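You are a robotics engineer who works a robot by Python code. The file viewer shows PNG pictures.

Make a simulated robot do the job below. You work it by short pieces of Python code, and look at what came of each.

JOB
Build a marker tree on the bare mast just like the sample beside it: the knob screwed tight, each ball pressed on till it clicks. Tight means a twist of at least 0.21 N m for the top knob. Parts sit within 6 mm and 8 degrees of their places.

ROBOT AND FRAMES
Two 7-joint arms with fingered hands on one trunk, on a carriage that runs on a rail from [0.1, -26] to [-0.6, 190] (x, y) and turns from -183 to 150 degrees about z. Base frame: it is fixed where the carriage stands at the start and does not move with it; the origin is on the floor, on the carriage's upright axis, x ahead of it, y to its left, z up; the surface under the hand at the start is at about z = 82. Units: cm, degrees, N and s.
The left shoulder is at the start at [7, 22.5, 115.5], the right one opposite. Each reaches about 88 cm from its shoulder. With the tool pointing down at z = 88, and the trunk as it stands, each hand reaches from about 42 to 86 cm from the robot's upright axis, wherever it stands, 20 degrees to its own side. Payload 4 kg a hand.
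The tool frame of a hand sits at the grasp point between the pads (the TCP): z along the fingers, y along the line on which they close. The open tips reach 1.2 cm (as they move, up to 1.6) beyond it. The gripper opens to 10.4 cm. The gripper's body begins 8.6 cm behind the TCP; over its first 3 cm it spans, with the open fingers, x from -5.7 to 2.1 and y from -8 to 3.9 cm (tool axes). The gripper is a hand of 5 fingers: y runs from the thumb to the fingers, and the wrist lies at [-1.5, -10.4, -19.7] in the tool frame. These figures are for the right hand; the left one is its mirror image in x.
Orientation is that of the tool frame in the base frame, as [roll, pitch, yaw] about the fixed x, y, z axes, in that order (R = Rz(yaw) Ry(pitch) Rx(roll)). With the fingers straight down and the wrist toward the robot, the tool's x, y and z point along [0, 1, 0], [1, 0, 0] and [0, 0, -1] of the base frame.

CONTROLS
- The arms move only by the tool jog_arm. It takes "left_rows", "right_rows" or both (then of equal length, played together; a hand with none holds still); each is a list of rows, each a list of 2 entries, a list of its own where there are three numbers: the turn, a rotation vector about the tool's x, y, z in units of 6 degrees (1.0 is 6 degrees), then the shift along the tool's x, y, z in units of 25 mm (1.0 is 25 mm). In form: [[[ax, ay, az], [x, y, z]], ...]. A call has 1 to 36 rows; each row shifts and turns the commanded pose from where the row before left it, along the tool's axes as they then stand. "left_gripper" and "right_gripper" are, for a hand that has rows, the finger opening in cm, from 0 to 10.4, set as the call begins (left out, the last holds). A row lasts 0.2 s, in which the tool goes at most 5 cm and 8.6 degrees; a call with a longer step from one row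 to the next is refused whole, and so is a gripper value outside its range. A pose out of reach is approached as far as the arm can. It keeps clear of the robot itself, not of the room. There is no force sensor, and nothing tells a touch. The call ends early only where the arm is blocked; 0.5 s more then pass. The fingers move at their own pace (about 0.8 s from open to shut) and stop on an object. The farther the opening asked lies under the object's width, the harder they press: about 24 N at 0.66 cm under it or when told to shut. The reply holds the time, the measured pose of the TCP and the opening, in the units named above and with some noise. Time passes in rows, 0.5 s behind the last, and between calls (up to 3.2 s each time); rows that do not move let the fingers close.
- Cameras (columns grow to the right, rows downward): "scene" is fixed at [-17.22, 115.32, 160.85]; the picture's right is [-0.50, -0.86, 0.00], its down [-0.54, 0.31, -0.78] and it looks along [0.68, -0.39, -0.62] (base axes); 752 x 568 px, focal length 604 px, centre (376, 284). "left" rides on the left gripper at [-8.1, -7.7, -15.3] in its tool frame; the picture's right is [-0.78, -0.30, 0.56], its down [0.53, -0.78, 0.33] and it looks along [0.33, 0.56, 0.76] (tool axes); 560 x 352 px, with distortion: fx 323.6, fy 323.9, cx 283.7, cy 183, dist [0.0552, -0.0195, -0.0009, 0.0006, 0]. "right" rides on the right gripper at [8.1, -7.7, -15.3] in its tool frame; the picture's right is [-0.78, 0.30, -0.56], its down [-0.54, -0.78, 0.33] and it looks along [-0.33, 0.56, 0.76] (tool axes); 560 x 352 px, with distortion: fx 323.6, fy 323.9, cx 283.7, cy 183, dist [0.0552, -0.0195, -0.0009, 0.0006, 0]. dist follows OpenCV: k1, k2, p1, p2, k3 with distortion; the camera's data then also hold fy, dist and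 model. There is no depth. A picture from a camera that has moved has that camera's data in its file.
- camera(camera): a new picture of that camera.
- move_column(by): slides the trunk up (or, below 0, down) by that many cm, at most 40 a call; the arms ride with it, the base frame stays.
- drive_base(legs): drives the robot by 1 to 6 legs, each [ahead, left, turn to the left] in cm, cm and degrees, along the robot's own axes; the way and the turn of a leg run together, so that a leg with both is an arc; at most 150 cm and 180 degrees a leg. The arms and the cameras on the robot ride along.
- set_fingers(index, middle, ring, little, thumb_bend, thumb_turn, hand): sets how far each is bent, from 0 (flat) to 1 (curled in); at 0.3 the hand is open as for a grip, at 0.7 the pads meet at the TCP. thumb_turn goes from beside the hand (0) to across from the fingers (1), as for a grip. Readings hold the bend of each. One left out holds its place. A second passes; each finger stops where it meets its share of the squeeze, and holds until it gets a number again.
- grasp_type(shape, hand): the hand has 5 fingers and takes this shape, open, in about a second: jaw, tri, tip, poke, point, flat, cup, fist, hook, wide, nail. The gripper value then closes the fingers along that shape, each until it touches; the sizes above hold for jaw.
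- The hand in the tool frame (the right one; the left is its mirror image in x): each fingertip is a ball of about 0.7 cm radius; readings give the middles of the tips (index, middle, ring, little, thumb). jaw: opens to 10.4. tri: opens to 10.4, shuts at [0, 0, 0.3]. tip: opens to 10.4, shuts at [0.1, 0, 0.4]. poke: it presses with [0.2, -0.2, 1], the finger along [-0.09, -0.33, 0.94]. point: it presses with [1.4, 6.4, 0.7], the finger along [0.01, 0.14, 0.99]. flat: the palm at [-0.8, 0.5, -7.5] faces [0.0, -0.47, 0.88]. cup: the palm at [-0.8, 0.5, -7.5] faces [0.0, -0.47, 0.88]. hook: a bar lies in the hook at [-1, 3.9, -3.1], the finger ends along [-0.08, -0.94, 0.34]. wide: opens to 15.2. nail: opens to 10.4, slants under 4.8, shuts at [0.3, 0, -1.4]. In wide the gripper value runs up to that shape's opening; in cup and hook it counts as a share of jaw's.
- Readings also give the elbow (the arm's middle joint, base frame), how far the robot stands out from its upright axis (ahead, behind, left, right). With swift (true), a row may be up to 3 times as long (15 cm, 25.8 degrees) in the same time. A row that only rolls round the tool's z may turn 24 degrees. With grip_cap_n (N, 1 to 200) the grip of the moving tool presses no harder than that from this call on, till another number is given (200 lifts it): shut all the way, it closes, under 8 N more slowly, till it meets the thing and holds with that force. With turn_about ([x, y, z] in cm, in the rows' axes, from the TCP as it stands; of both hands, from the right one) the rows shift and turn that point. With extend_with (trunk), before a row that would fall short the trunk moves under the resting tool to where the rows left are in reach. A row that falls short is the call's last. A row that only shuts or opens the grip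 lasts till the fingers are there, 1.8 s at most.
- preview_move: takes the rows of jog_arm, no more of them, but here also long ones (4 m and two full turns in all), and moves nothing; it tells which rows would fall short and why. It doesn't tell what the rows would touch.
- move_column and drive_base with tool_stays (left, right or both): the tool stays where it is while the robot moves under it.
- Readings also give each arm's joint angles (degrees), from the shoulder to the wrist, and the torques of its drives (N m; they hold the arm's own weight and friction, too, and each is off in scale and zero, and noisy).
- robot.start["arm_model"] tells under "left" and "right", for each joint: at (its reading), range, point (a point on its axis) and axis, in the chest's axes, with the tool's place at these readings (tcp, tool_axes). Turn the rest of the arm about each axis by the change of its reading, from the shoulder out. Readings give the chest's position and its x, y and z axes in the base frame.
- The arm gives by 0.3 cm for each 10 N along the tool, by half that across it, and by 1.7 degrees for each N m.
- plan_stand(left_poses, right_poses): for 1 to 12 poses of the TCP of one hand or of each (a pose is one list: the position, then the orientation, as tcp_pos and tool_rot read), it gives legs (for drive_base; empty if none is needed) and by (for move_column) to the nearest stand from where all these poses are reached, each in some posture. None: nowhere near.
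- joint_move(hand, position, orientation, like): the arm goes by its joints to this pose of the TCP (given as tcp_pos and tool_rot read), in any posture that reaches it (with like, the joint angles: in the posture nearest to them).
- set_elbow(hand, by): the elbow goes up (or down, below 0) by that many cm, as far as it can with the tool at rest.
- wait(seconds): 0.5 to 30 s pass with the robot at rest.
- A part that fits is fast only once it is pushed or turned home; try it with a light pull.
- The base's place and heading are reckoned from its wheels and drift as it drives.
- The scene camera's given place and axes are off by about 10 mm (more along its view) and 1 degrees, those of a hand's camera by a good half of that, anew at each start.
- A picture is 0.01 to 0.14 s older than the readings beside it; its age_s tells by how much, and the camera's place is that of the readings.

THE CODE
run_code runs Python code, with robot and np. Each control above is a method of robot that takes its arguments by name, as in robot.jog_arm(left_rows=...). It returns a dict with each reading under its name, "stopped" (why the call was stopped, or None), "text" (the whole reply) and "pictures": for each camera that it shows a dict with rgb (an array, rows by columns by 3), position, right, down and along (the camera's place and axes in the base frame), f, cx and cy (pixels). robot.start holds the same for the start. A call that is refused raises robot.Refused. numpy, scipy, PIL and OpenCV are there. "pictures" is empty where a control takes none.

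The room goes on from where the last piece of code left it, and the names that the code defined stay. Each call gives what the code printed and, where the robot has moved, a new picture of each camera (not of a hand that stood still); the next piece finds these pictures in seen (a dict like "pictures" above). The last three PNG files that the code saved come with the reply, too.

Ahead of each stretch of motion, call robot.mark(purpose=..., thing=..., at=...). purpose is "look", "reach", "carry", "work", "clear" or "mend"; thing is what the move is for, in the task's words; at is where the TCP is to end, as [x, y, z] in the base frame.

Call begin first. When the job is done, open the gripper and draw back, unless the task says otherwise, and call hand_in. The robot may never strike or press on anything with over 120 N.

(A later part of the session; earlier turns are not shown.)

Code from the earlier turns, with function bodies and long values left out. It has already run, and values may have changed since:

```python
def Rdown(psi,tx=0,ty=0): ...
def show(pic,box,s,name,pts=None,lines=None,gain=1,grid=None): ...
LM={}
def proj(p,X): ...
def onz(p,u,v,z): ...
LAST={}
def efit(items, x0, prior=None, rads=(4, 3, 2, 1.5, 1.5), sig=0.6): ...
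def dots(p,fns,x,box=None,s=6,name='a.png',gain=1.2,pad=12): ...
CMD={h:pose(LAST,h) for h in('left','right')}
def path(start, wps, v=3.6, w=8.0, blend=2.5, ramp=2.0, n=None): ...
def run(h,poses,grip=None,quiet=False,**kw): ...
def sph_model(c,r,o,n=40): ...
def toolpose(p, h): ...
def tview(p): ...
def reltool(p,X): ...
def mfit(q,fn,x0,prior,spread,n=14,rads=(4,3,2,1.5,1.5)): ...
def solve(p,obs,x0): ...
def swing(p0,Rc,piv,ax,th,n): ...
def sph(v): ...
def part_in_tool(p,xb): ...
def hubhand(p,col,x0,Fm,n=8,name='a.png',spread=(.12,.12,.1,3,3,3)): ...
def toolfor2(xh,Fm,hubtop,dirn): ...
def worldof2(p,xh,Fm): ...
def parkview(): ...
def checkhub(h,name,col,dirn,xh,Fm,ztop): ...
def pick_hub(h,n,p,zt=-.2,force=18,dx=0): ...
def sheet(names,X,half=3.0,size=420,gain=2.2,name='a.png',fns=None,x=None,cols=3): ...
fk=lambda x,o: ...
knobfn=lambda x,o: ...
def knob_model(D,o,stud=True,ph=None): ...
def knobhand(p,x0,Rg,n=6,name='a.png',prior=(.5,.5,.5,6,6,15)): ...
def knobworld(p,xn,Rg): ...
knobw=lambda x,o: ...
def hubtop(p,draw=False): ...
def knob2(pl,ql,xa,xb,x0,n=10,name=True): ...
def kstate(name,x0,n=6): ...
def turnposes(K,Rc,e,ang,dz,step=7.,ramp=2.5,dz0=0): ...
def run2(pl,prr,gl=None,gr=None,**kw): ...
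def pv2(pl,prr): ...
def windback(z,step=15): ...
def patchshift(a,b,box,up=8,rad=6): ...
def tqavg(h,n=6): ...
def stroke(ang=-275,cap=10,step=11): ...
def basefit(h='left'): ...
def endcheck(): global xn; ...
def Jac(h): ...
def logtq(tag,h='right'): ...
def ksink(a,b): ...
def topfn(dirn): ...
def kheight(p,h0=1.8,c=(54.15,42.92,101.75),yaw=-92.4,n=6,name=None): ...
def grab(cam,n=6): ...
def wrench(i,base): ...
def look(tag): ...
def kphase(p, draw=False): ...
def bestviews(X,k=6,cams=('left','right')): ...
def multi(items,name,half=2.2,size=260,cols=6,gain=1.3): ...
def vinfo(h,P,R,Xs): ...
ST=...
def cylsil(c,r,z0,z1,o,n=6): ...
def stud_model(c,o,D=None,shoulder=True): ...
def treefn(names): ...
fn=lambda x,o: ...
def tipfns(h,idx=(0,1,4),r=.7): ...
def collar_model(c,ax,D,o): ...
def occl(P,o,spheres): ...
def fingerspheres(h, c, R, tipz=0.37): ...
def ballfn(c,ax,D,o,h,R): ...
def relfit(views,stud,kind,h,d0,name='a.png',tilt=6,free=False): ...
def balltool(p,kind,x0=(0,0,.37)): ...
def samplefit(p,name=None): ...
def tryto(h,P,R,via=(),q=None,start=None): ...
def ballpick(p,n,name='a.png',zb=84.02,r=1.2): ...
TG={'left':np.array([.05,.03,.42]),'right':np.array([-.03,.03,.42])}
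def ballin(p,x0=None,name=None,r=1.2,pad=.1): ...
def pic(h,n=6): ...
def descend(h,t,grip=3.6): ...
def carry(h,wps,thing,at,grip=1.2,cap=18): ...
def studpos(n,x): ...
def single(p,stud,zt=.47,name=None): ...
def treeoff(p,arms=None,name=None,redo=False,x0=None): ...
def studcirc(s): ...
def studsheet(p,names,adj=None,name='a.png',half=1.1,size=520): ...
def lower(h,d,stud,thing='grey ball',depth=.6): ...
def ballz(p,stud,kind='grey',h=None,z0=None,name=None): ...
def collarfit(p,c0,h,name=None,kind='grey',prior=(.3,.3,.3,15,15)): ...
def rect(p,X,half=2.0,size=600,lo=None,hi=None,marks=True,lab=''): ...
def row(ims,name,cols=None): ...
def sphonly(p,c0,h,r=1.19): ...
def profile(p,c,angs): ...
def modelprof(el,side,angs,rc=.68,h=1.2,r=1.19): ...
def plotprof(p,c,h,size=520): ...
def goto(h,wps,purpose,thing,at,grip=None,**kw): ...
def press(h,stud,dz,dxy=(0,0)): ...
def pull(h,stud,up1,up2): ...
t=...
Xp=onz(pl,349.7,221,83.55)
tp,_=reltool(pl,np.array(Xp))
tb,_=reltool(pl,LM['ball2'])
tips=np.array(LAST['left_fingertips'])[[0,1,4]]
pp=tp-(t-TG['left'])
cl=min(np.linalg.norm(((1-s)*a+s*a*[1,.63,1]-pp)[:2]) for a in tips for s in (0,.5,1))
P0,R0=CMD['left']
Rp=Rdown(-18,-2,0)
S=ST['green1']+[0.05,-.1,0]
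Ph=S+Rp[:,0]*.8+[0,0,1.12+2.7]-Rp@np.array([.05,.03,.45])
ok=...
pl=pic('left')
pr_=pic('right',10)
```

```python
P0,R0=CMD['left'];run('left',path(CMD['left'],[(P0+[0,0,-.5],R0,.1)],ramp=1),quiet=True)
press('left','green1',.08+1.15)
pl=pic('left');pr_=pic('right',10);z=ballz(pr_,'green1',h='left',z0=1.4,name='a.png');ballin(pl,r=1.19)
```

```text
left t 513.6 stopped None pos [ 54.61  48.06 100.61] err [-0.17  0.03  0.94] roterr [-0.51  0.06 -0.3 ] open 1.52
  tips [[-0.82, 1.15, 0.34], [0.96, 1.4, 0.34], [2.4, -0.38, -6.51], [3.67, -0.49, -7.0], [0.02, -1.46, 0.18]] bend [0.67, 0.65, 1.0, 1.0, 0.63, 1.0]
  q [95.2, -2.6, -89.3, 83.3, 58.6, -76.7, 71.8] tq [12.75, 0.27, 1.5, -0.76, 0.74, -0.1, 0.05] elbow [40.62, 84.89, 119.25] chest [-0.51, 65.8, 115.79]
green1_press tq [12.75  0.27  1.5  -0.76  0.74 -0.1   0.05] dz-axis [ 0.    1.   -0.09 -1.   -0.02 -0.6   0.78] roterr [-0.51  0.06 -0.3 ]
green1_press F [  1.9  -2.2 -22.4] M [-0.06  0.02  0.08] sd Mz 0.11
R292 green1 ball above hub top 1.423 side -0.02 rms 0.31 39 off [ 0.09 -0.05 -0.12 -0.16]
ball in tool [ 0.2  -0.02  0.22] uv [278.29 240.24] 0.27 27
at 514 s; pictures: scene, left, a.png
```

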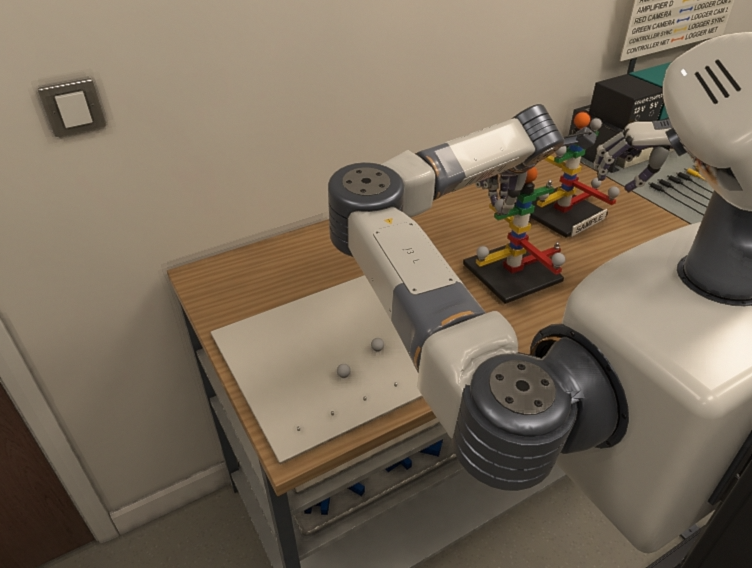

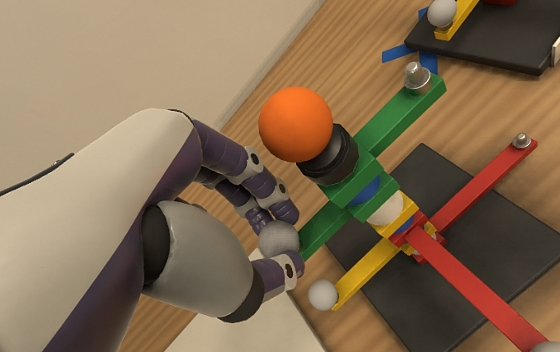

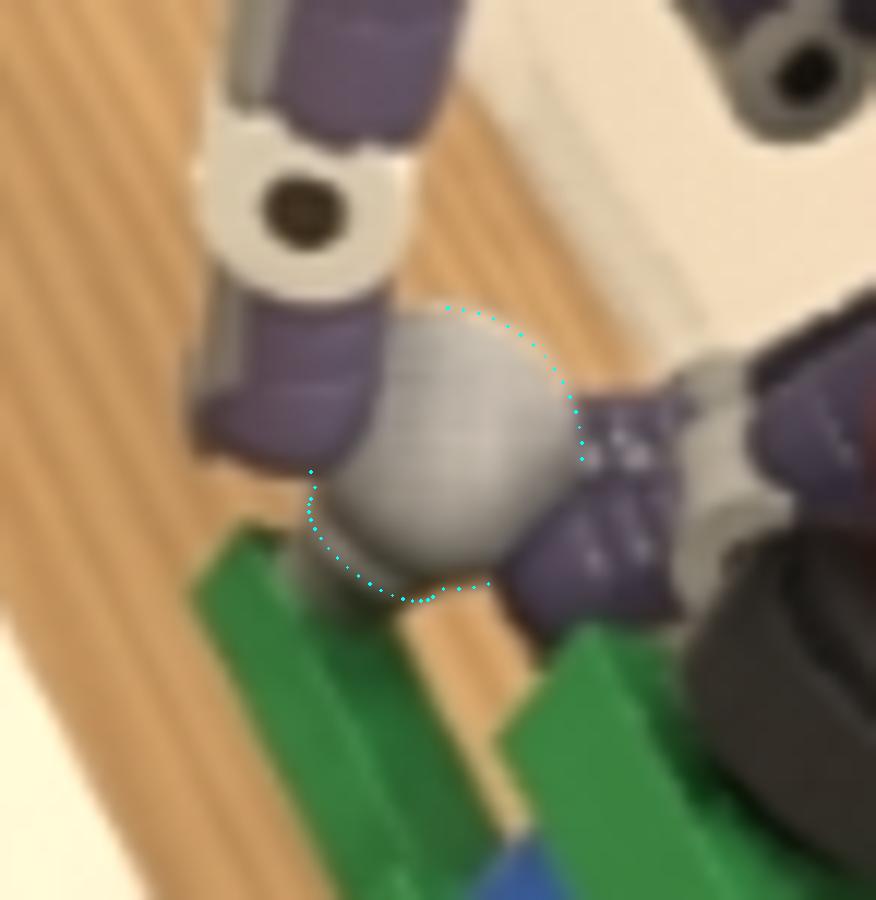

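```python
pull('left','green1',.95,1.38)
pl=pic('left');pr_=pic('right',10);z=ballz(pr_,'green1',h='left',z0=1.45,name='a.png');ballin(pl,r=1.19,x0=[.1,0,.45])
```

```text
green1_neutral tq [22.11  0.61  7.11 -1.23 -0.83  0.59  0.12] dz-axis [ 0.    1.   -0.09 -1.   -0.02 -0.59  0.78] roterr [-0.19  0.38 -0.1 ]
green1_neutral F [ 1.3 -1.5 -4.8] M [ 0.   -0.02  0.04] sd Mz 0.11
left t 515.9 stopped None pos [ 54.73  47.97 100.77] err [-0.05 -0.06 -0.28] roterr [-0.19  0.38 -0.1 ] open 1.55
  tips [[-0.91, 1.39, 0.39], [0.97, 1.43, 0.46], [2.49, -0.49, -6.34], [3.7, -0.61, -6.81], [0.02, -1.81, 0.31]] bend [0.65, 0.64, 1.0, 1.0, 0.63, 1.0]
  q [95.5, -2.8, -88.8, 83.0, 59.1, -77.3, 71.3] tq [25.95, 0.79, 10.03, -1.42, -1.62, 0.9, 0.11] elbow [40.58, 84.69, 118.88] chest [-0.21, 65.72, 115.86]
green1_pull tq [25.95  0.79 10.03 -1.42 -1.62  0.9   0.11] dz-axis [ 0.    1.   -0.1  -1.   -0.03 -0.59  0.78] roterr [-0.19  0.38 -0.1 ]
green1_pull F [ 1.2 -1.3  3.1] M [ 0.03 -0.03 -0.03] sd Mz 0.11
R293 green1 ball above hub top 1.418 side -0.01 rms 0.22 46 off [ 0.01 -0.13 -0.08 -0.07]
ball in tool [ 0.14 -0.21  0.33] uv [281.01 243.09] 0.13 33
at 516 s; pictures: scene, a.png
```

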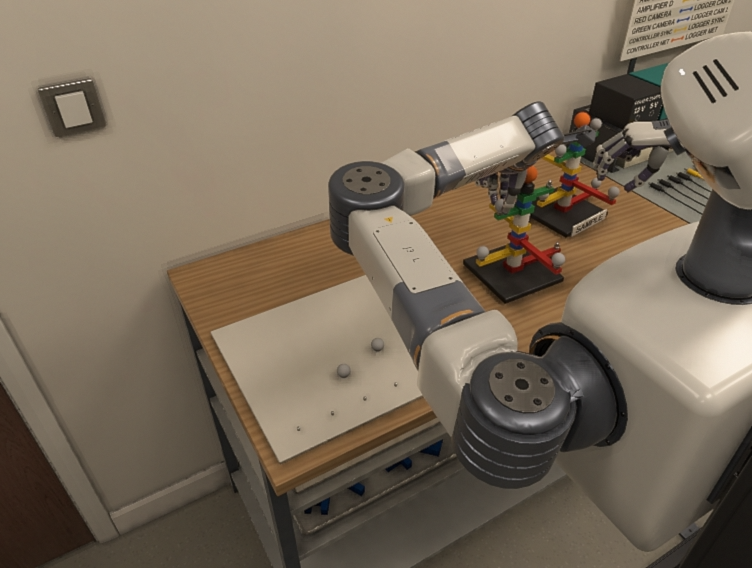

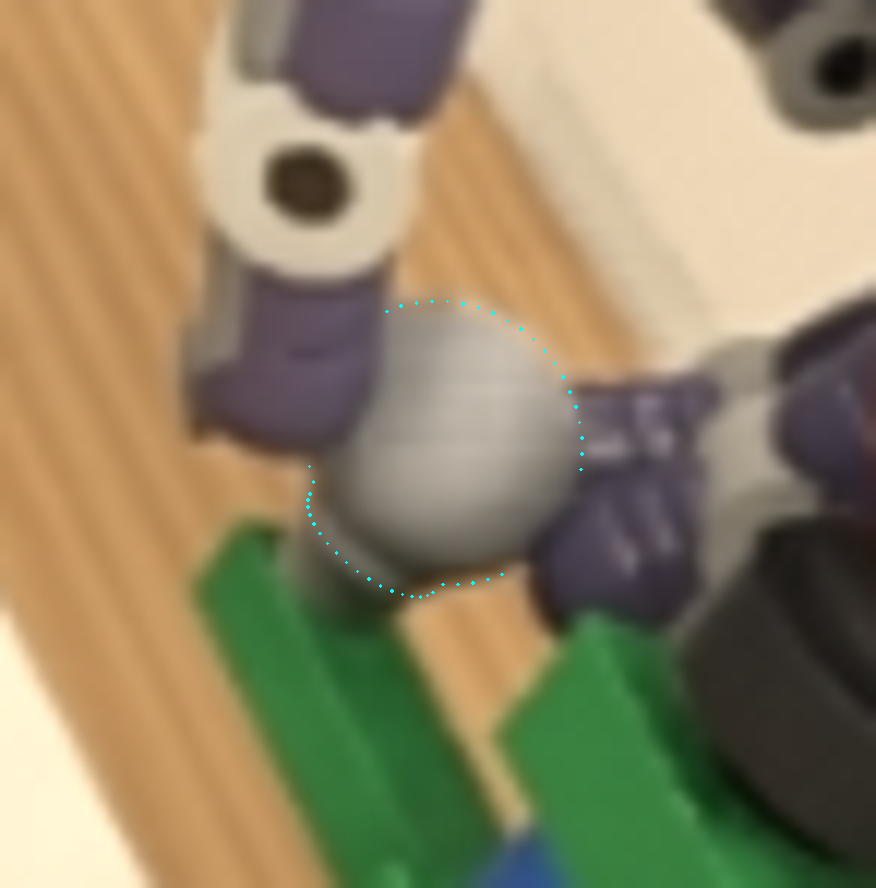

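```python
Xs=[LM['ball6']+[0,0,4],LM['ball1']+[0,0,4],LM['ball2']+[0,0,4],np.array([54.3,42.7,100])]
for P,a in [((46,102,96),(-110,-20,0)),((46,102,96),(-120,-25,0)),((48,102,95),(-125,-20,0)),((44,102,96),(-100,-25,0)),((50,101,95),(-115,-28,0))]:
    print(P,a,tryto('left',P,Rdown(*a))[:5]);vinfo('left',P,Rdown(*a),Xs)
```

```text
(46, 102, 96) (-110, -20, 0) (True, True, array([  73.,   67.,  -74.,   75.,  140., -100.,  -98.]), 15, array([ 21., 119., 112.]))
[ 42.6 116.5 107.5] [([265.0, 118.0], 52, 22, -93), ([242.0, 184.0], 43, 27, -81), ([275.0, 198.0], 36, 33, -83), ([141.0, 98.0], 75, 6, -81)]
(46, 102, 96) (-120, -25, 0) (True, True, array([  71.,   61.,  -71.,   67.,  140., -112., -104.]), 3, array([ 24., 117., 111.]))
[ 45.7 117.7 106.3] [([250.0, 158.0], 53, 20, -97), ([230.0, 220.0], 43, 25, -85), ([266.0, 227.0], 36, 30, -89), ([124.0, 150.0], 76, 5, -83)]
(48, 102, 95) (-125, -20, 0) (True, True, array([  75.,   56.,  -75.,   62.,  134., -114., -109.]), 1, array([ 27., 115., 111.]))
[ 48.5 116.9 106.5] [([228.0, 144.0], 53, 20, -100), ([216.0, 206.0], 43, 26, -89), ([256.0, 207.0], 36, 31, -94), ([89.0, 146.0], 75, 5, -86)]
(44, 102, 96) (-100, -25, 0) (True, True, array([ 70.,  75., -76.,  82., 148., -91., -97.]), 16, array([ 17., 121., 113.]))
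[ 38.3 116.6 106.3] [([297.0, 117.0], 52, 21, -88), ([262.0, 183.0], 44, 25, -75), ([287.0, 204.0], 36, 30, -75), ([188.0, 85.0], 76, 5, -78)]
(50, 101, 95) (-115, -28, 0) (True, True, array([  71.,   54.,  -70.,   55.,  140., -112., -104.]), 3, array([ 27., 115., 110.]))
[ 48.5 117.1 104.6] [([286.0, 133.0], 53, 18, -100), ([264.0, 190.0], 42, 23, -90), ([301.0, 195.0], 35, 28, -94), ([163.0, 124.0], 75, 4, -86)]
at 516 s; pictures: none, as the robot has not moved
```

```python
P0,R0=CMD['left'];PARKL=(np.array([44,102,96.]),Rdown(-100,-22,0))
robot.mark(purpose='clear',thing='grey ball',at=[44,102,96])
run('left',[CMD['left']],grip=3.6,quiet=True)
ok=goto('left',[(P0+[0,.5,3],R0,.45),(P0+[-1.5,11,4.5],Rdown(-28,-3,0)),((46,88,101),Rdown(-80,-15,0)),PARKL],'clear','grey ball',PARKL[0])
pr_=pic('right',10);ballz(pr_,'green1');ballz(pr_,'yellow1');ballz(pr_,'red2');ballz(pr_,'top','orange');show(pr_,(40,60,340,350),4,'b.png',gain=1.2);RW=pr_
Rg=Rdown(55,-2,0);Ph=LM['ball6']+[0,.1,4.9]
ok=ok and goto('right',[((41.5,42,102.5),Rdown(52,-12,0)),((40,60,95),Rdown(55,-3,0)),(Ph,Rg,.7)],'reach','grey ball',LM['ball6']+[0,0,.4],grip=3.5,grip_cap_n=6)
if ok:
    pr_=pic('right',8);t=ballpick(pr_,'ball6',r=1.19)
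```

```text
arm axis clearance {'mast': np.float64(20.4), 's_top': np.float64(43.9), 's_gL': np.float64(41.6)} allok True q end [ 68.  76. -71.  84. 144. -90. -94.] elbow [ 16.51 120.69 112.53]
20 every row is in reach
left t 521.8 stopped None pos [ 44.24 101.98  95.88] err [ 0.24 -0.02 -0.12] roterr [-0.06  0.21 -0.2 ] open 3.52
  tips [[-0.82, 2.52, 0.42], [0.93, 2.49, 0.44], [2.58, -0.73, -5.62], [3.6, -0.82, -6.17], [0.07, -2.58, 0.28]] bend [0.56, 0.56, 0.95, 0.96, 0.57, 1.0]
  q [65.4, 74.6, -68.9, 82.9, 143.1, -90.9, -94.3] tq [15.91, 4.67, 8.51, 0.02, 1.16, -0.21, 0.12] elbow [16.62, 120.52, 112.55] chest [-0.3, 65.78, 116.16]
R294 green1 ball above hub top 1.414 side -0.01 rms 0.21 65 off [ 0.02 -0.12 -0.1  -0.08]
R294 yellow1 ball above hub top 1.481 side 0.02 rms 0.17 66 off [ 0.02 -0.12 -0.1  -0.08]
R294 red2 ball above hub top 1.348 side 0.03 rms 0.23 67 off [ 0.02 -0.12 -0.1  -0.08]
R294 top ball above hub top 1.783 side 0.02 rms 0.13 71 off [ 0.02 -0.12 -0.1  -0.08]
arm axis clearance {'mast': np.float64(20.2), 's_top': np.float64(33.1), 's_gL': np.float64(35.2)} allok True q end [ 101.   28. -117.  128.   45.  -44.   67.] elbow [ 37.14  28.7  120.88]
16 every row is in reach
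right t 525.4 stopped None pos [40.02 68.1  88.7 ] err [ 0.03  0.07 -0.13] roterr [-0.02  0.14  0.1 ] open 3.42
  tips [[0.94, 2.48, 0.47], [-0.8, 2.5, 0.43], [-2.48, -0.67, -5.54], [-3.67, -0.79, -6.19], [0.01, -2.51, 0.28]] bend [0.56, 0.56, 0.95, 0.96, 0.57, 1.0]
  q [98.5, 29.6, -114.0, 127.8, 46.9, -45.5, 63.4] tq [12.97, -0.58, 7.27, 0.14, -0.48, 0.55, -0.13] elbow [37.0, 28.35, 119.19] chest [-0.25, 65.8, 115.65]
ball6 shift [-0.08  0.35  0.3 ] sd [0.05 0.02 0.08] tool [ 0.14 -0.29  4.46] rms 0.1 53 free [-0.1   0.34  0.32]
at 525 s; pictures: scene, right, left, b.png, a.png
```

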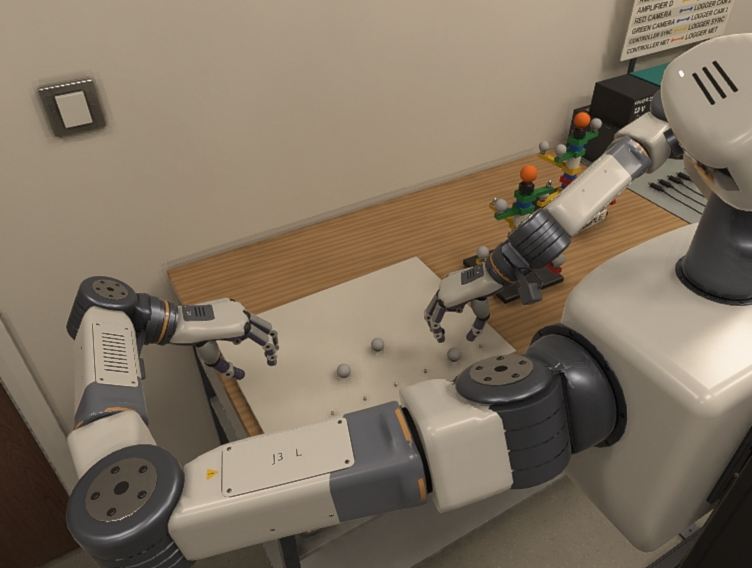

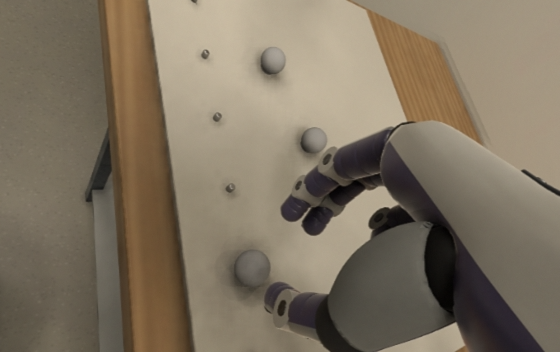

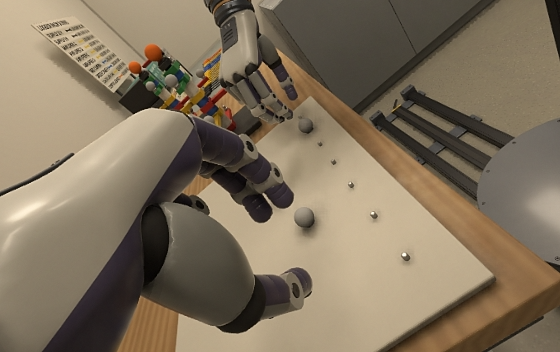

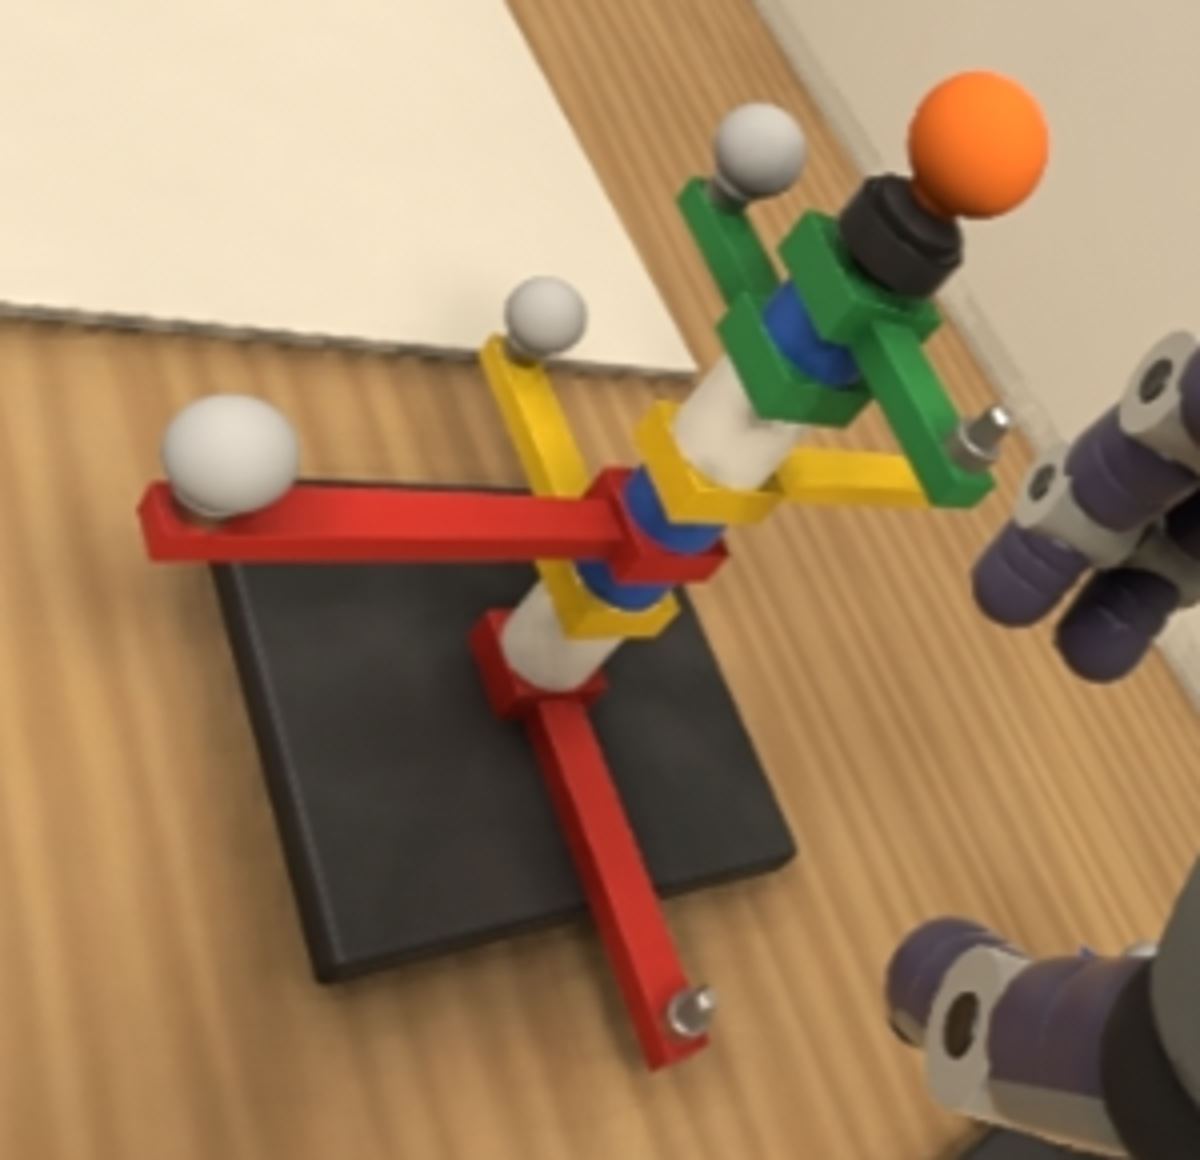

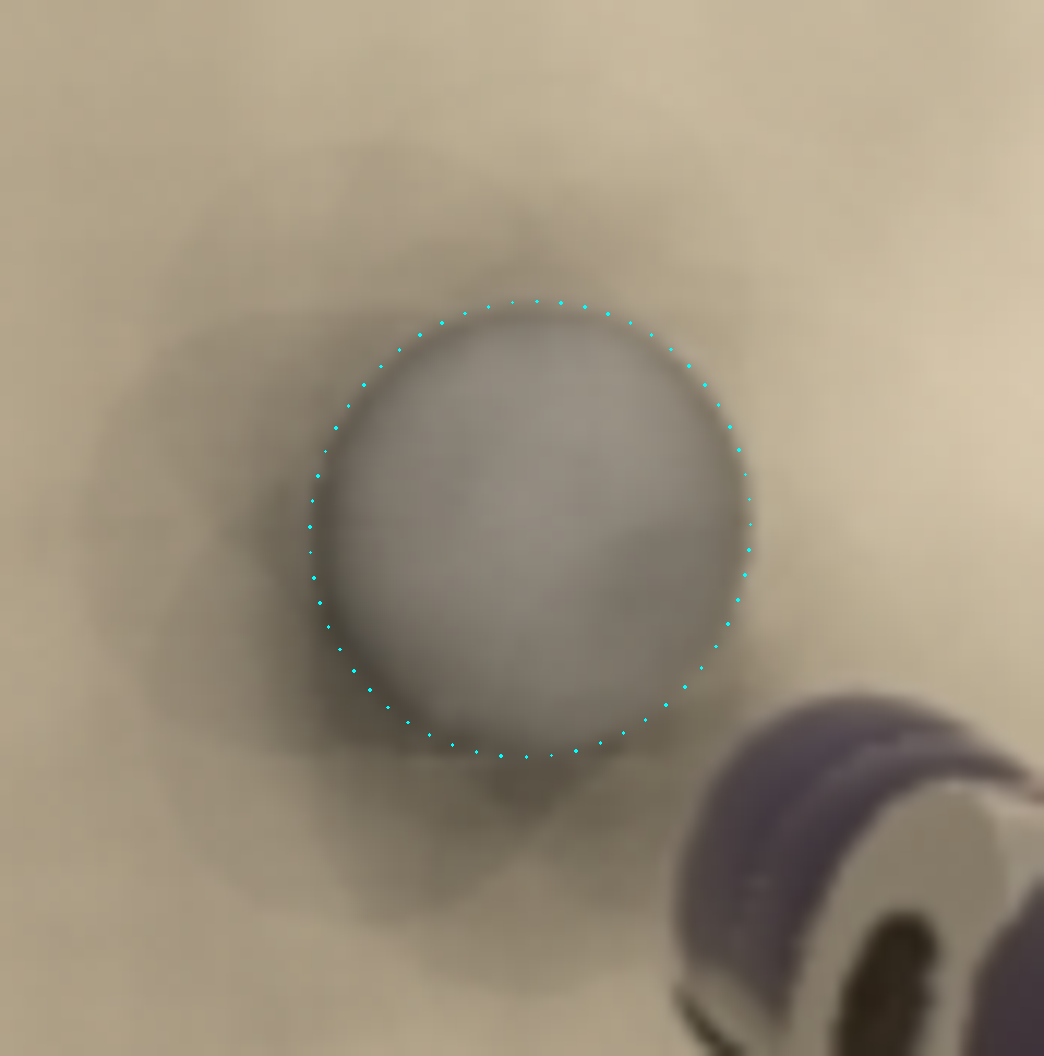

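```python
def ballpick(p,n,name='a.png',zb=84.02,r=1.2):
    h=p['cam'];q=tview(p);t0,A=reltool(p,np.r_[LM[n][:2],zb]);e1=A.T@np.array([1.,0,0]);e2=A.T@np.array([0,1.,0])
    def fn(x,o):
        P,T,v=sph_model(t0+x[0]*e1+x[1]*e2,x[2],o,56);return P,T,v&~occl(P,o,[(c,rr+.12) for c,rr in fingerspheres(h,np.array([0,0,.37]),np.eye(3))])
    x=mfit(q,fn,np.array([0,0,r]),[.5,.5,.05],[.1,.1,0],5);t=t0+x[0]*e1+x[1]*e2
    print(n,'shift, radius',x,'tool',t,'rms',round(efit.rms,2),efit.n,'cam tcp',toolpose(p,h)[0])
    if name:dots(q,[fn],x,name=name,s=12,pad=25,gain=1.3)
    return t
t=ballpick(pr_,'ball6',None);ballpick(pr_,'ball2',None)
dots(tview(pr_),tipfns('right'),None,box=(220,170,360,340),name='b.png',gain=1.5)
print(TG)
```

```text
ball6 shift, radius [0.1  0.37 1.21] tool [ 0.01 -0.18  4.76] rms 0.09 53 cam tcp [40.11 68.31 88.79]
ball2 shift, radius [0.19 0.37 1.21] tool [ 5.4  18.75  5.42] rms 0.12 54 cam tcp [40.11 68.31 88.79]
{'left': array([0.05, 0.05, 0.3 ]), 'right': array([-0.03,  0.03,  0.42])}
at 525 s; pictures: b.png
```

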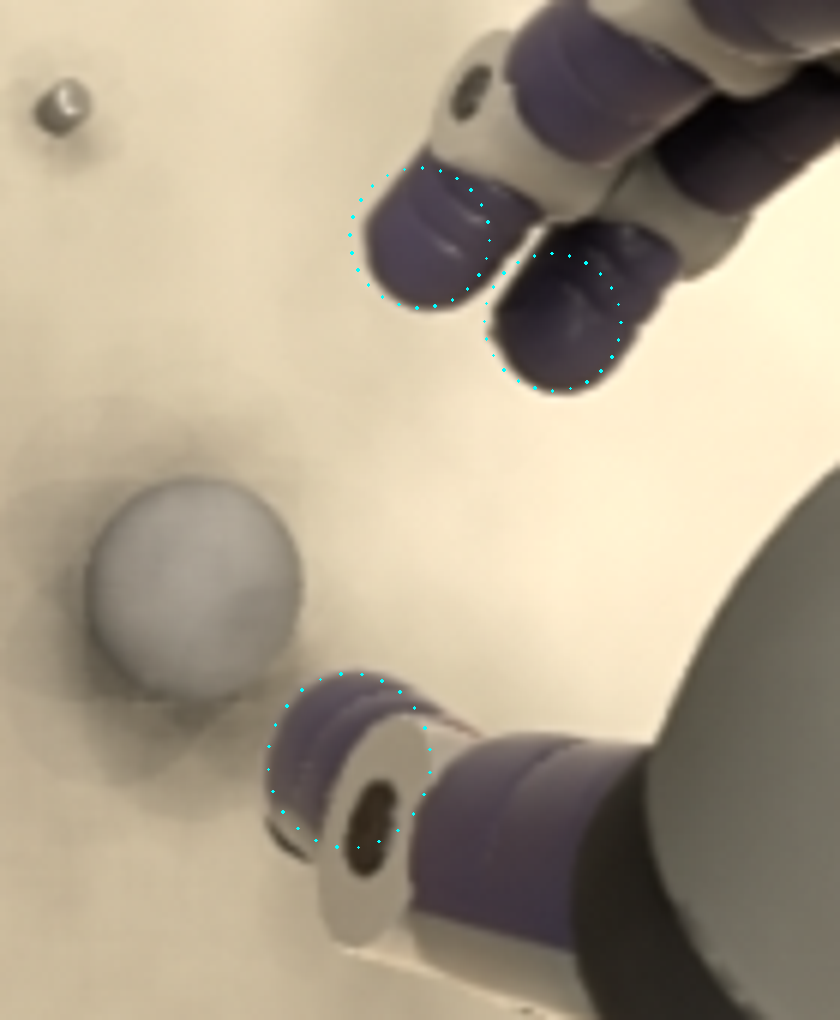

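```python
TG['right']=np.array([-.08,.04,.38])
e=descend('right',t+[.02,-.02,-.04],grip=None)
pl=pic('left',8);u=proj(pl,LM['ball6'])[0];show(pl,(u[0]-35,u[1]-45,u[0]+35,u[1]+25),13,'c.png',gain=1.3)
```

```text
to [39.85 68.02 84.48]
right t 526.9 stopped None pos [39.97 68.05 84.46] err [ 0.12  0.03 -0.02] roterr [-0.02  0.14  0.1 ] open 3.42
  tips [[0.94, 2.48, 0.47], [-0.8, 2.5, 0.43], [-2.48, -0.67, -5.54], [-3.67, -0.79, -6.19], [0.01, -2.51, 0.28]] bend [0.56, 0.56, 0.95, 0.96, 0.57, 1.0]
  q [92.5, 29.0, -116.1, 125.8, 38.9, -45.1, 65.4] tq [12.6, -1.02, 7.47, 0.99, -0.61, 0.29, -0.02] elbow [37.26, 28.36, 115.96] chest [-0.17, 65.89, 115.45]
ball in tool [0.01 0.   0.34] uv [290.9  252.82] 0.17 52
off across the view [ 0.05 -0.01  0.03] 0.0590628153252867
at 527 s; pictures: scene, right, a.png, c.png
```

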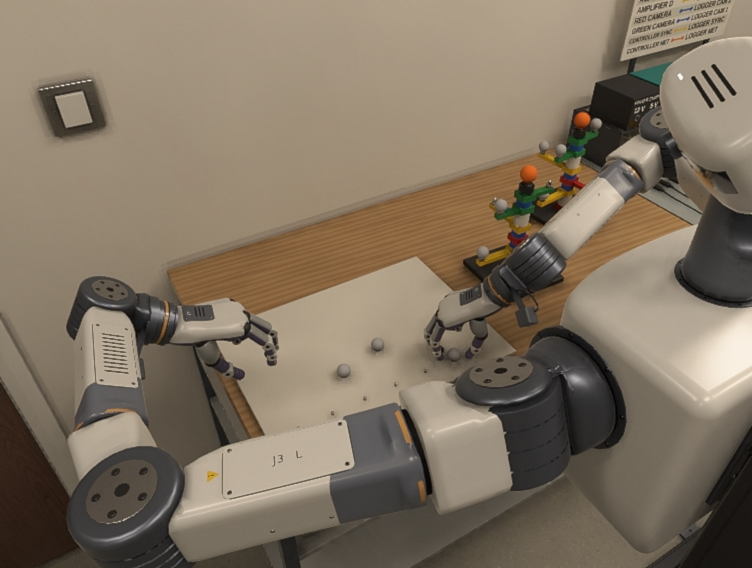

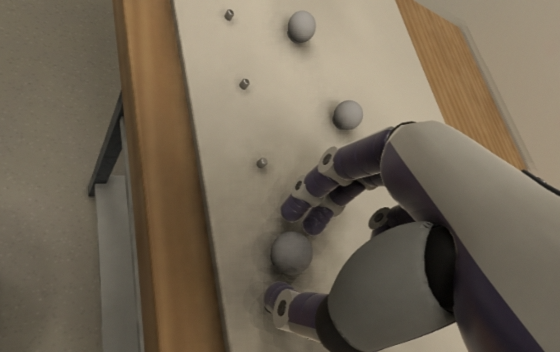

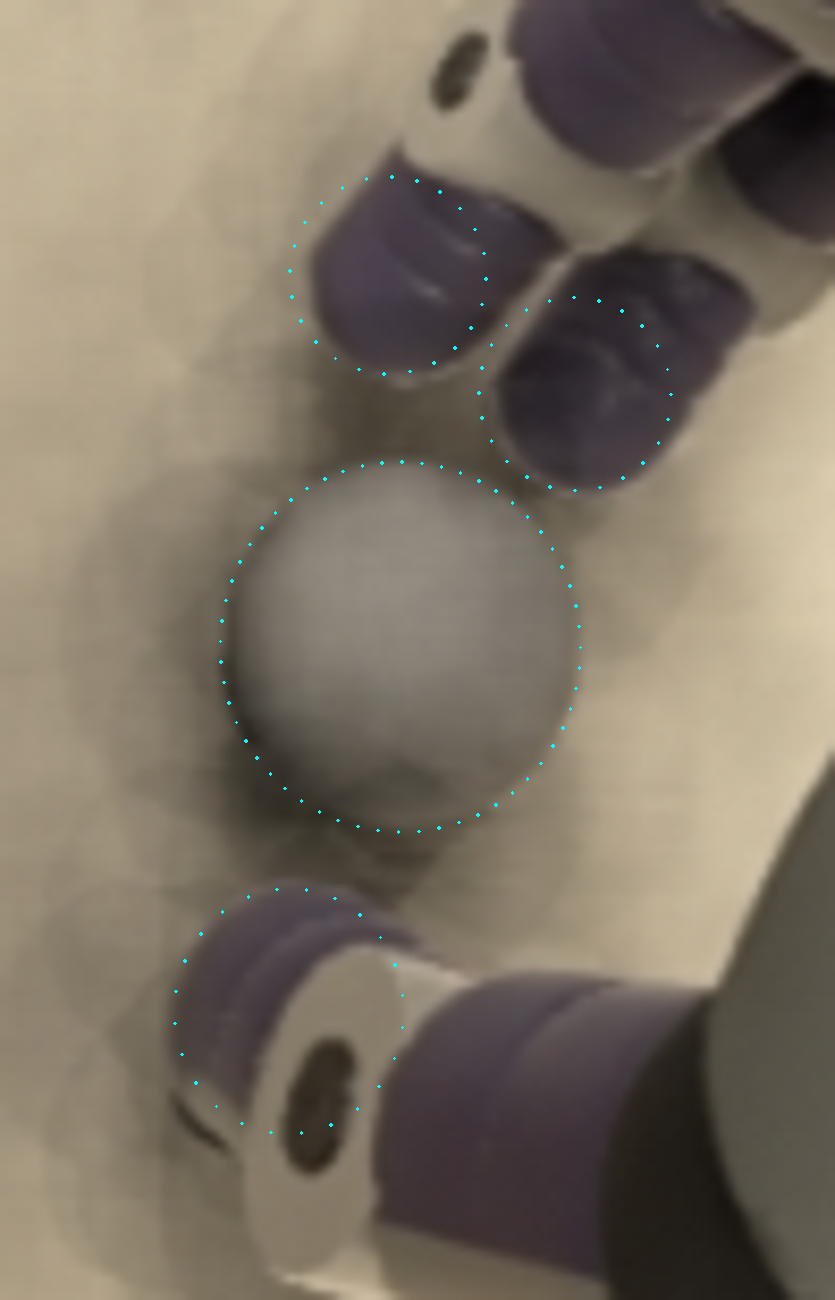

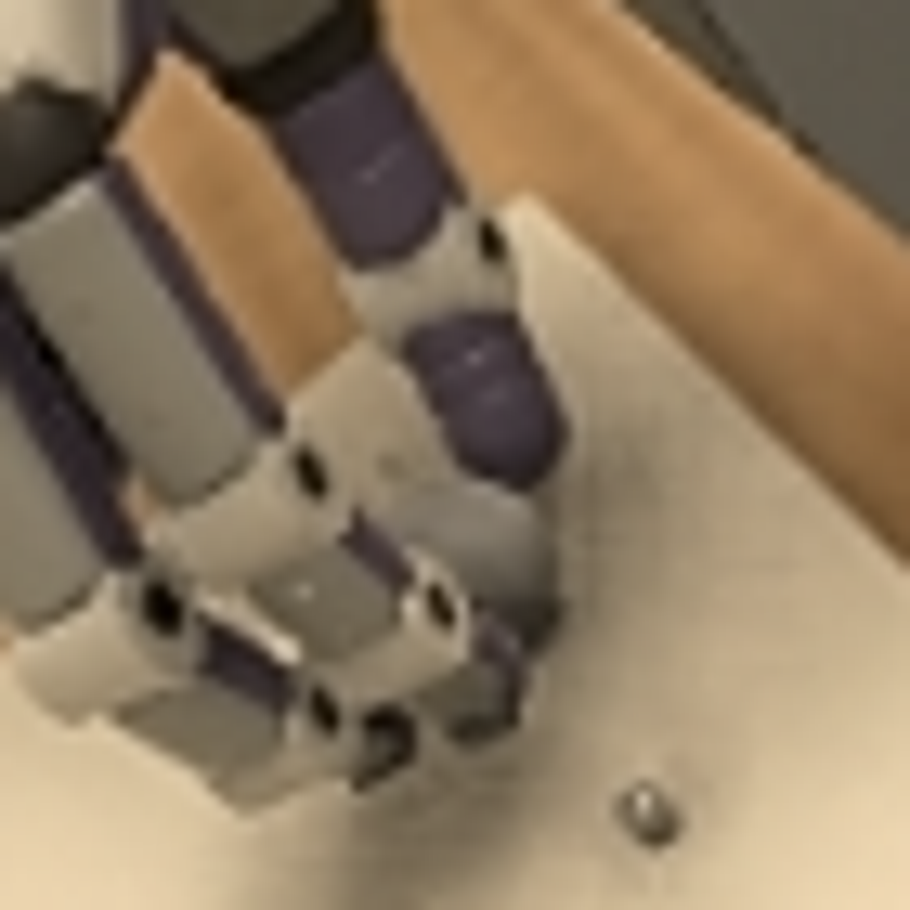

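```python
run('right',[CMD['right']],grip=1.2,grip_cap_n=6);p=pic('right');xb=ballin(p,name='b.png',r=1.2)
P0,R0=CMD['right'];Rp=Rdown(15,-2,0);S=ST['red1']+[0,0,0]
Ph=S-Rp[:,0]*.8+[0,0,1.12+2.7]-Rp@np.array([0,0,.4])
if 1.3<LAST['right_opening']<2.3 and np.linalg.norm((xb-[0,0,.35])[:2])<.35:
    ok=carry('right',[(P0+[0,0,1.6],R0,.25),(P0+[.3,-6,10],R0),((41.5,45,101),Rdown(35,-2,0)),((48,31.5,96),Rdown(18,-2,0)),(Ph,Rp,.6)],'grey ball',S+[0,0,1.8],grip=None,cap=6)
    pr_=pic('right',8);d1=single(pr_,'red1',zt=.38,name='a.png');print(pr_['treerms']);treeoff(pr_,name='c.png')
```

```text
right t 528.5 stopped None pos [39.96 68.08 84.47] err [ 0.11  0.06 -0.01] roterr [-0.02  0.14  0.1 ] open 1.57
  tips [[0.76, 1.36, 0.4], [-0.87, 1.52, 0.43], [-2.5, -0.78, -5.99], [-3.65, -0.79, -6.62], [-0.03, -1.7, 0.26]] bend [0.64, 0.64, 0.98, 1.0, 0.63, 1.0]
  q [92.4, 29.0, -116.0, 125.8, 38.9, -45.1, 65.4] tq [13.48, -0.25, 7.13, 1.32, -0.46, 0.35, -0.08] elbow [37.51, 28.42, 115.72] chest [-0.17, 65.89, 115.45]
ball in tool [-0.08 -0.08  0.36] uv [291.49 254.93] 0.13 30
arm axis clearance {'mast': np.float64(18.7), 's_top': np.float64(23.8), 's_gL': np.float64(23.1)} allok True q end [ 116.   73. -133.  109.   71.  -35.   31.] elbow [ 17.62  11.3  119.12]
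21 every row is in reach
right t 533.2 stopped None pos [54.17 30.52 89.1 ] err [-0.13 -0.05 -0.09] roterr [ 0.07  0.12 -0.1 ] open 1.54
  tips [[0.76, 1.36, 0.4], [-0.87, 1.52, 0.43], [-2.52, -0.35, -6.66], [-3.75, -0.57, -6.96], [-0.03, -1.7, 0.26]] bend [0.64, 0.64, 1.0, 1.0, 0.63, 1.0]
  q [106.0, 74.8, -121.4, 109.3, 69.3, -37.7, 30.3] tq [10.67, -3.4, 8.1, -0.03, -0.25, 0.86, -0.11] elbow [17.35, 10.97, 117.73] chest [-0.25, 65.86, 115.54]
ball in tool [-0.09 -0.11  0.27] uv [292.39 255.28] 0.09 32
single view: ball tool [-0.16 -0.06  0.38] tree off [-0.04 -0.02 -0.07 -0.19] stud adj [-0.03 -0.   -0.  ] ball-pin top [ 0.22 -0.8   2.59]
0.19165488873669226
at 533 s; pictures: scene, right, b.png, a.png, c.png
```

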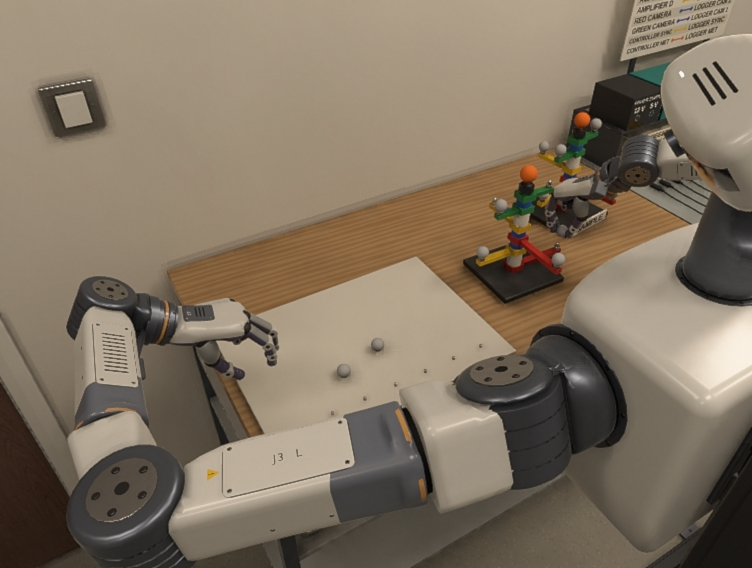

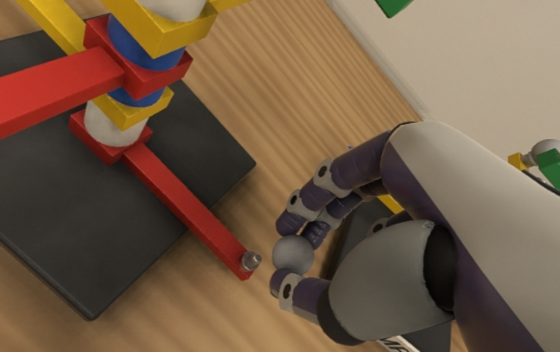

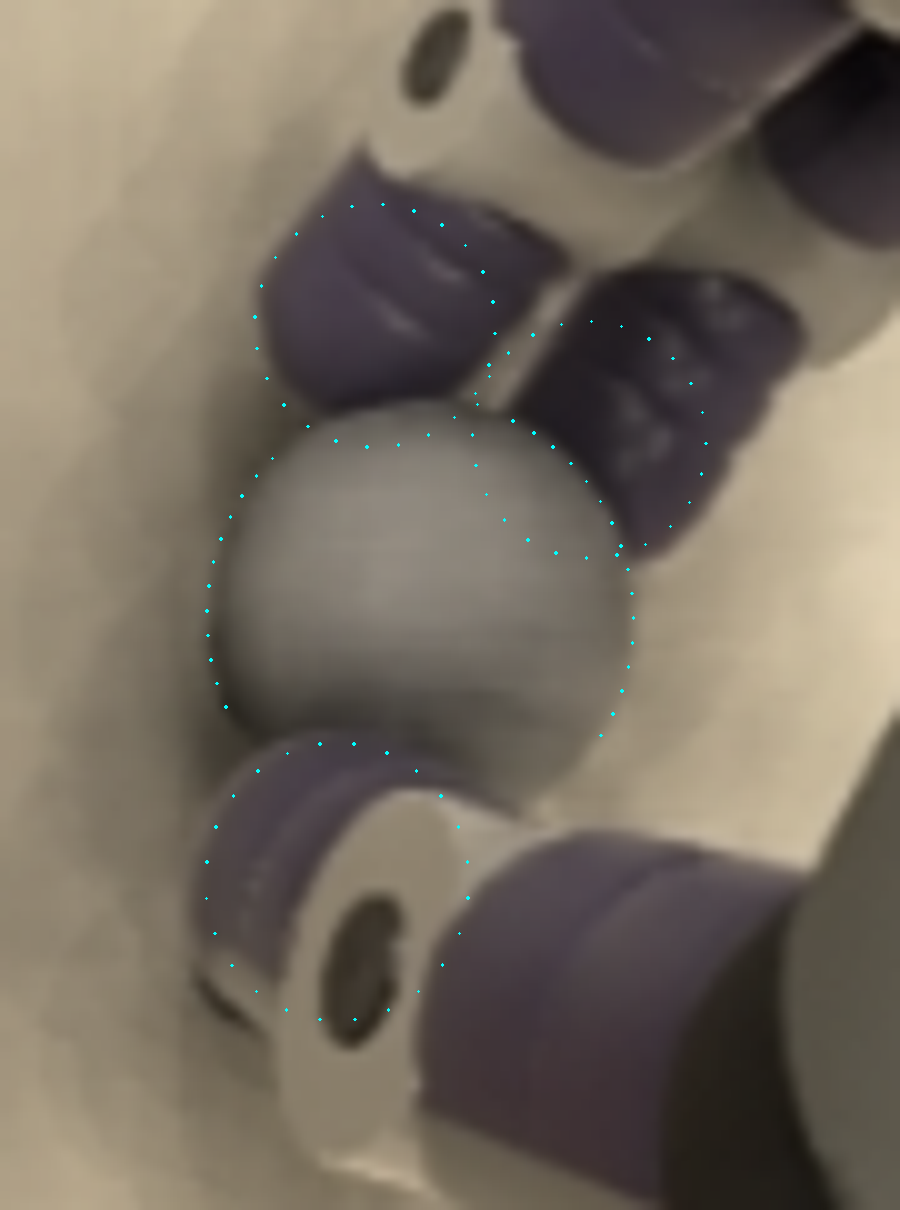

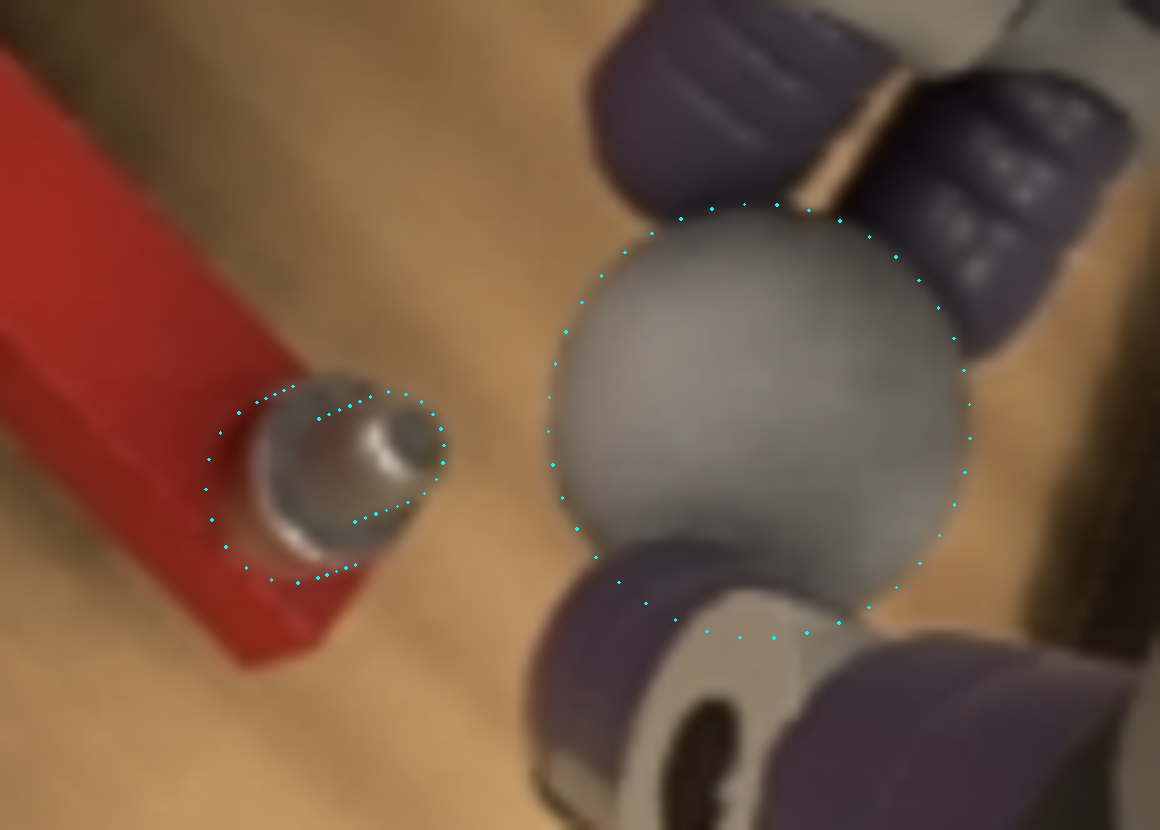

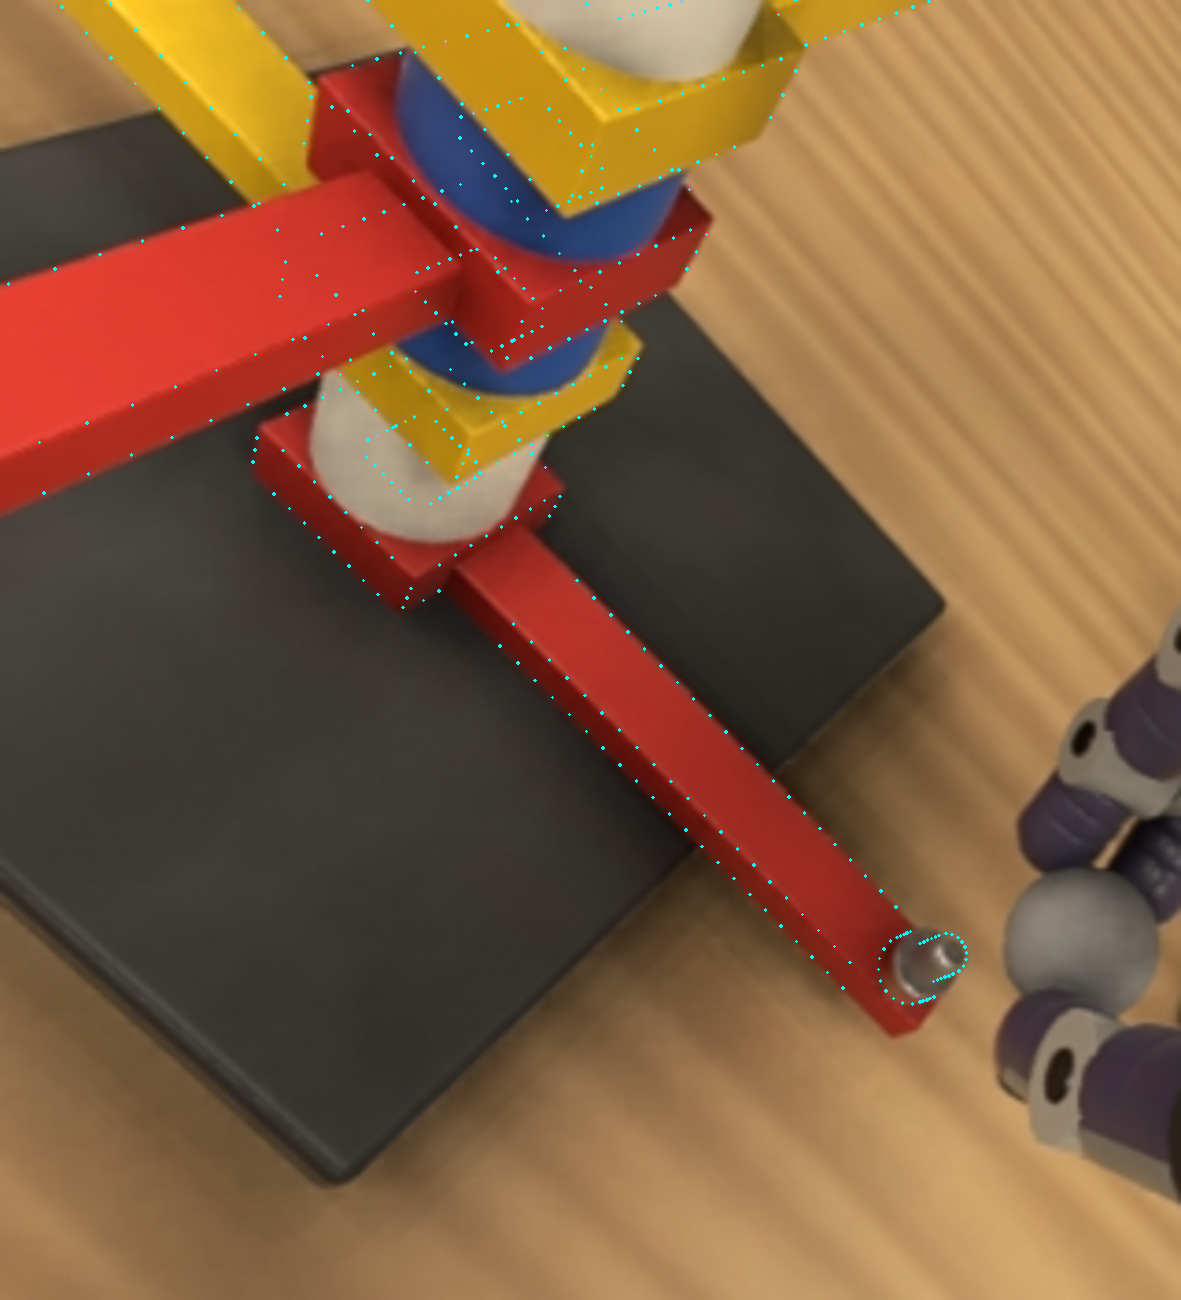

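```python
lower('right',[.24,-.77,2.6],'red1',depth=.45)
pr_=pic('right',8);z=ballz(pr_,'red1',h='right',z0=2.0,name='a.png');d=single(pr_,'red1',zt=.38)
```

```text
red1_hover tq [10.67 -3.4   8.1  -0.03 -0.25  0.86 -0.11] dz-axis [-0.   -0.96  0.07  0.96 -0.28  0.32 -0.78] roterr [ 0.07  0.12 -0.1 ]
right t 534.6 stopped None pos [53.95 31.35 87.18] err [-0.11  0.01 -0.16] roterr [-0.03  0.1  -0.1 ] open 1.54
  tips [[0.76, 1.36, 0.4], [-0.91, 1.38, 0.43], [-2.52, -0.35, -6.66], [-3.75, -0.57, -6.96], [-0.03, -1.7, 0.26]] bend [0.64, 0.64, 1.0, 1.0, 0.63, 1.0]
  q [103.1, 73.8, -121.7, 109.7, 64.5, -35.8, 34.9] tq [10.0, -3.39, 7.97, 0.13, -0.35, 0.76, -0.06] elbow [17.96, 11.37, 117.14] chest [-0.24, 65.88, 115.54]
red1_on tq [10.   -3.39  7.97  0.13 -0.35  0.76 -0.06] dz-axis [ 0.   -0.97  0.06  0.94 -0.33  0.36 -0.78] roterr [-0.03  0.1  -0.1 ]
red1_on F [ 0.   0.3 -1. ] M [-0.03 -0.02 -0.08] sd Mz 0.12
R299 red1 ball above hub top 1.8 side -0.06 rms 0.13 34 off [0.03 0.09 0.02 0.02]
ball in tool [-0.16 -0.08  0.37] uv [292.48 255.51] 0.1 32
single view: ball tool [-0.17 -0.07  0.38] tree off [0.03 0.09 0.02 0.02] stud adj [ 0.01 -0.07  0.  ] ball-pin top [-0.08  0.03  0.72]
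at 535 s; pictures: scene, right, a.png
```

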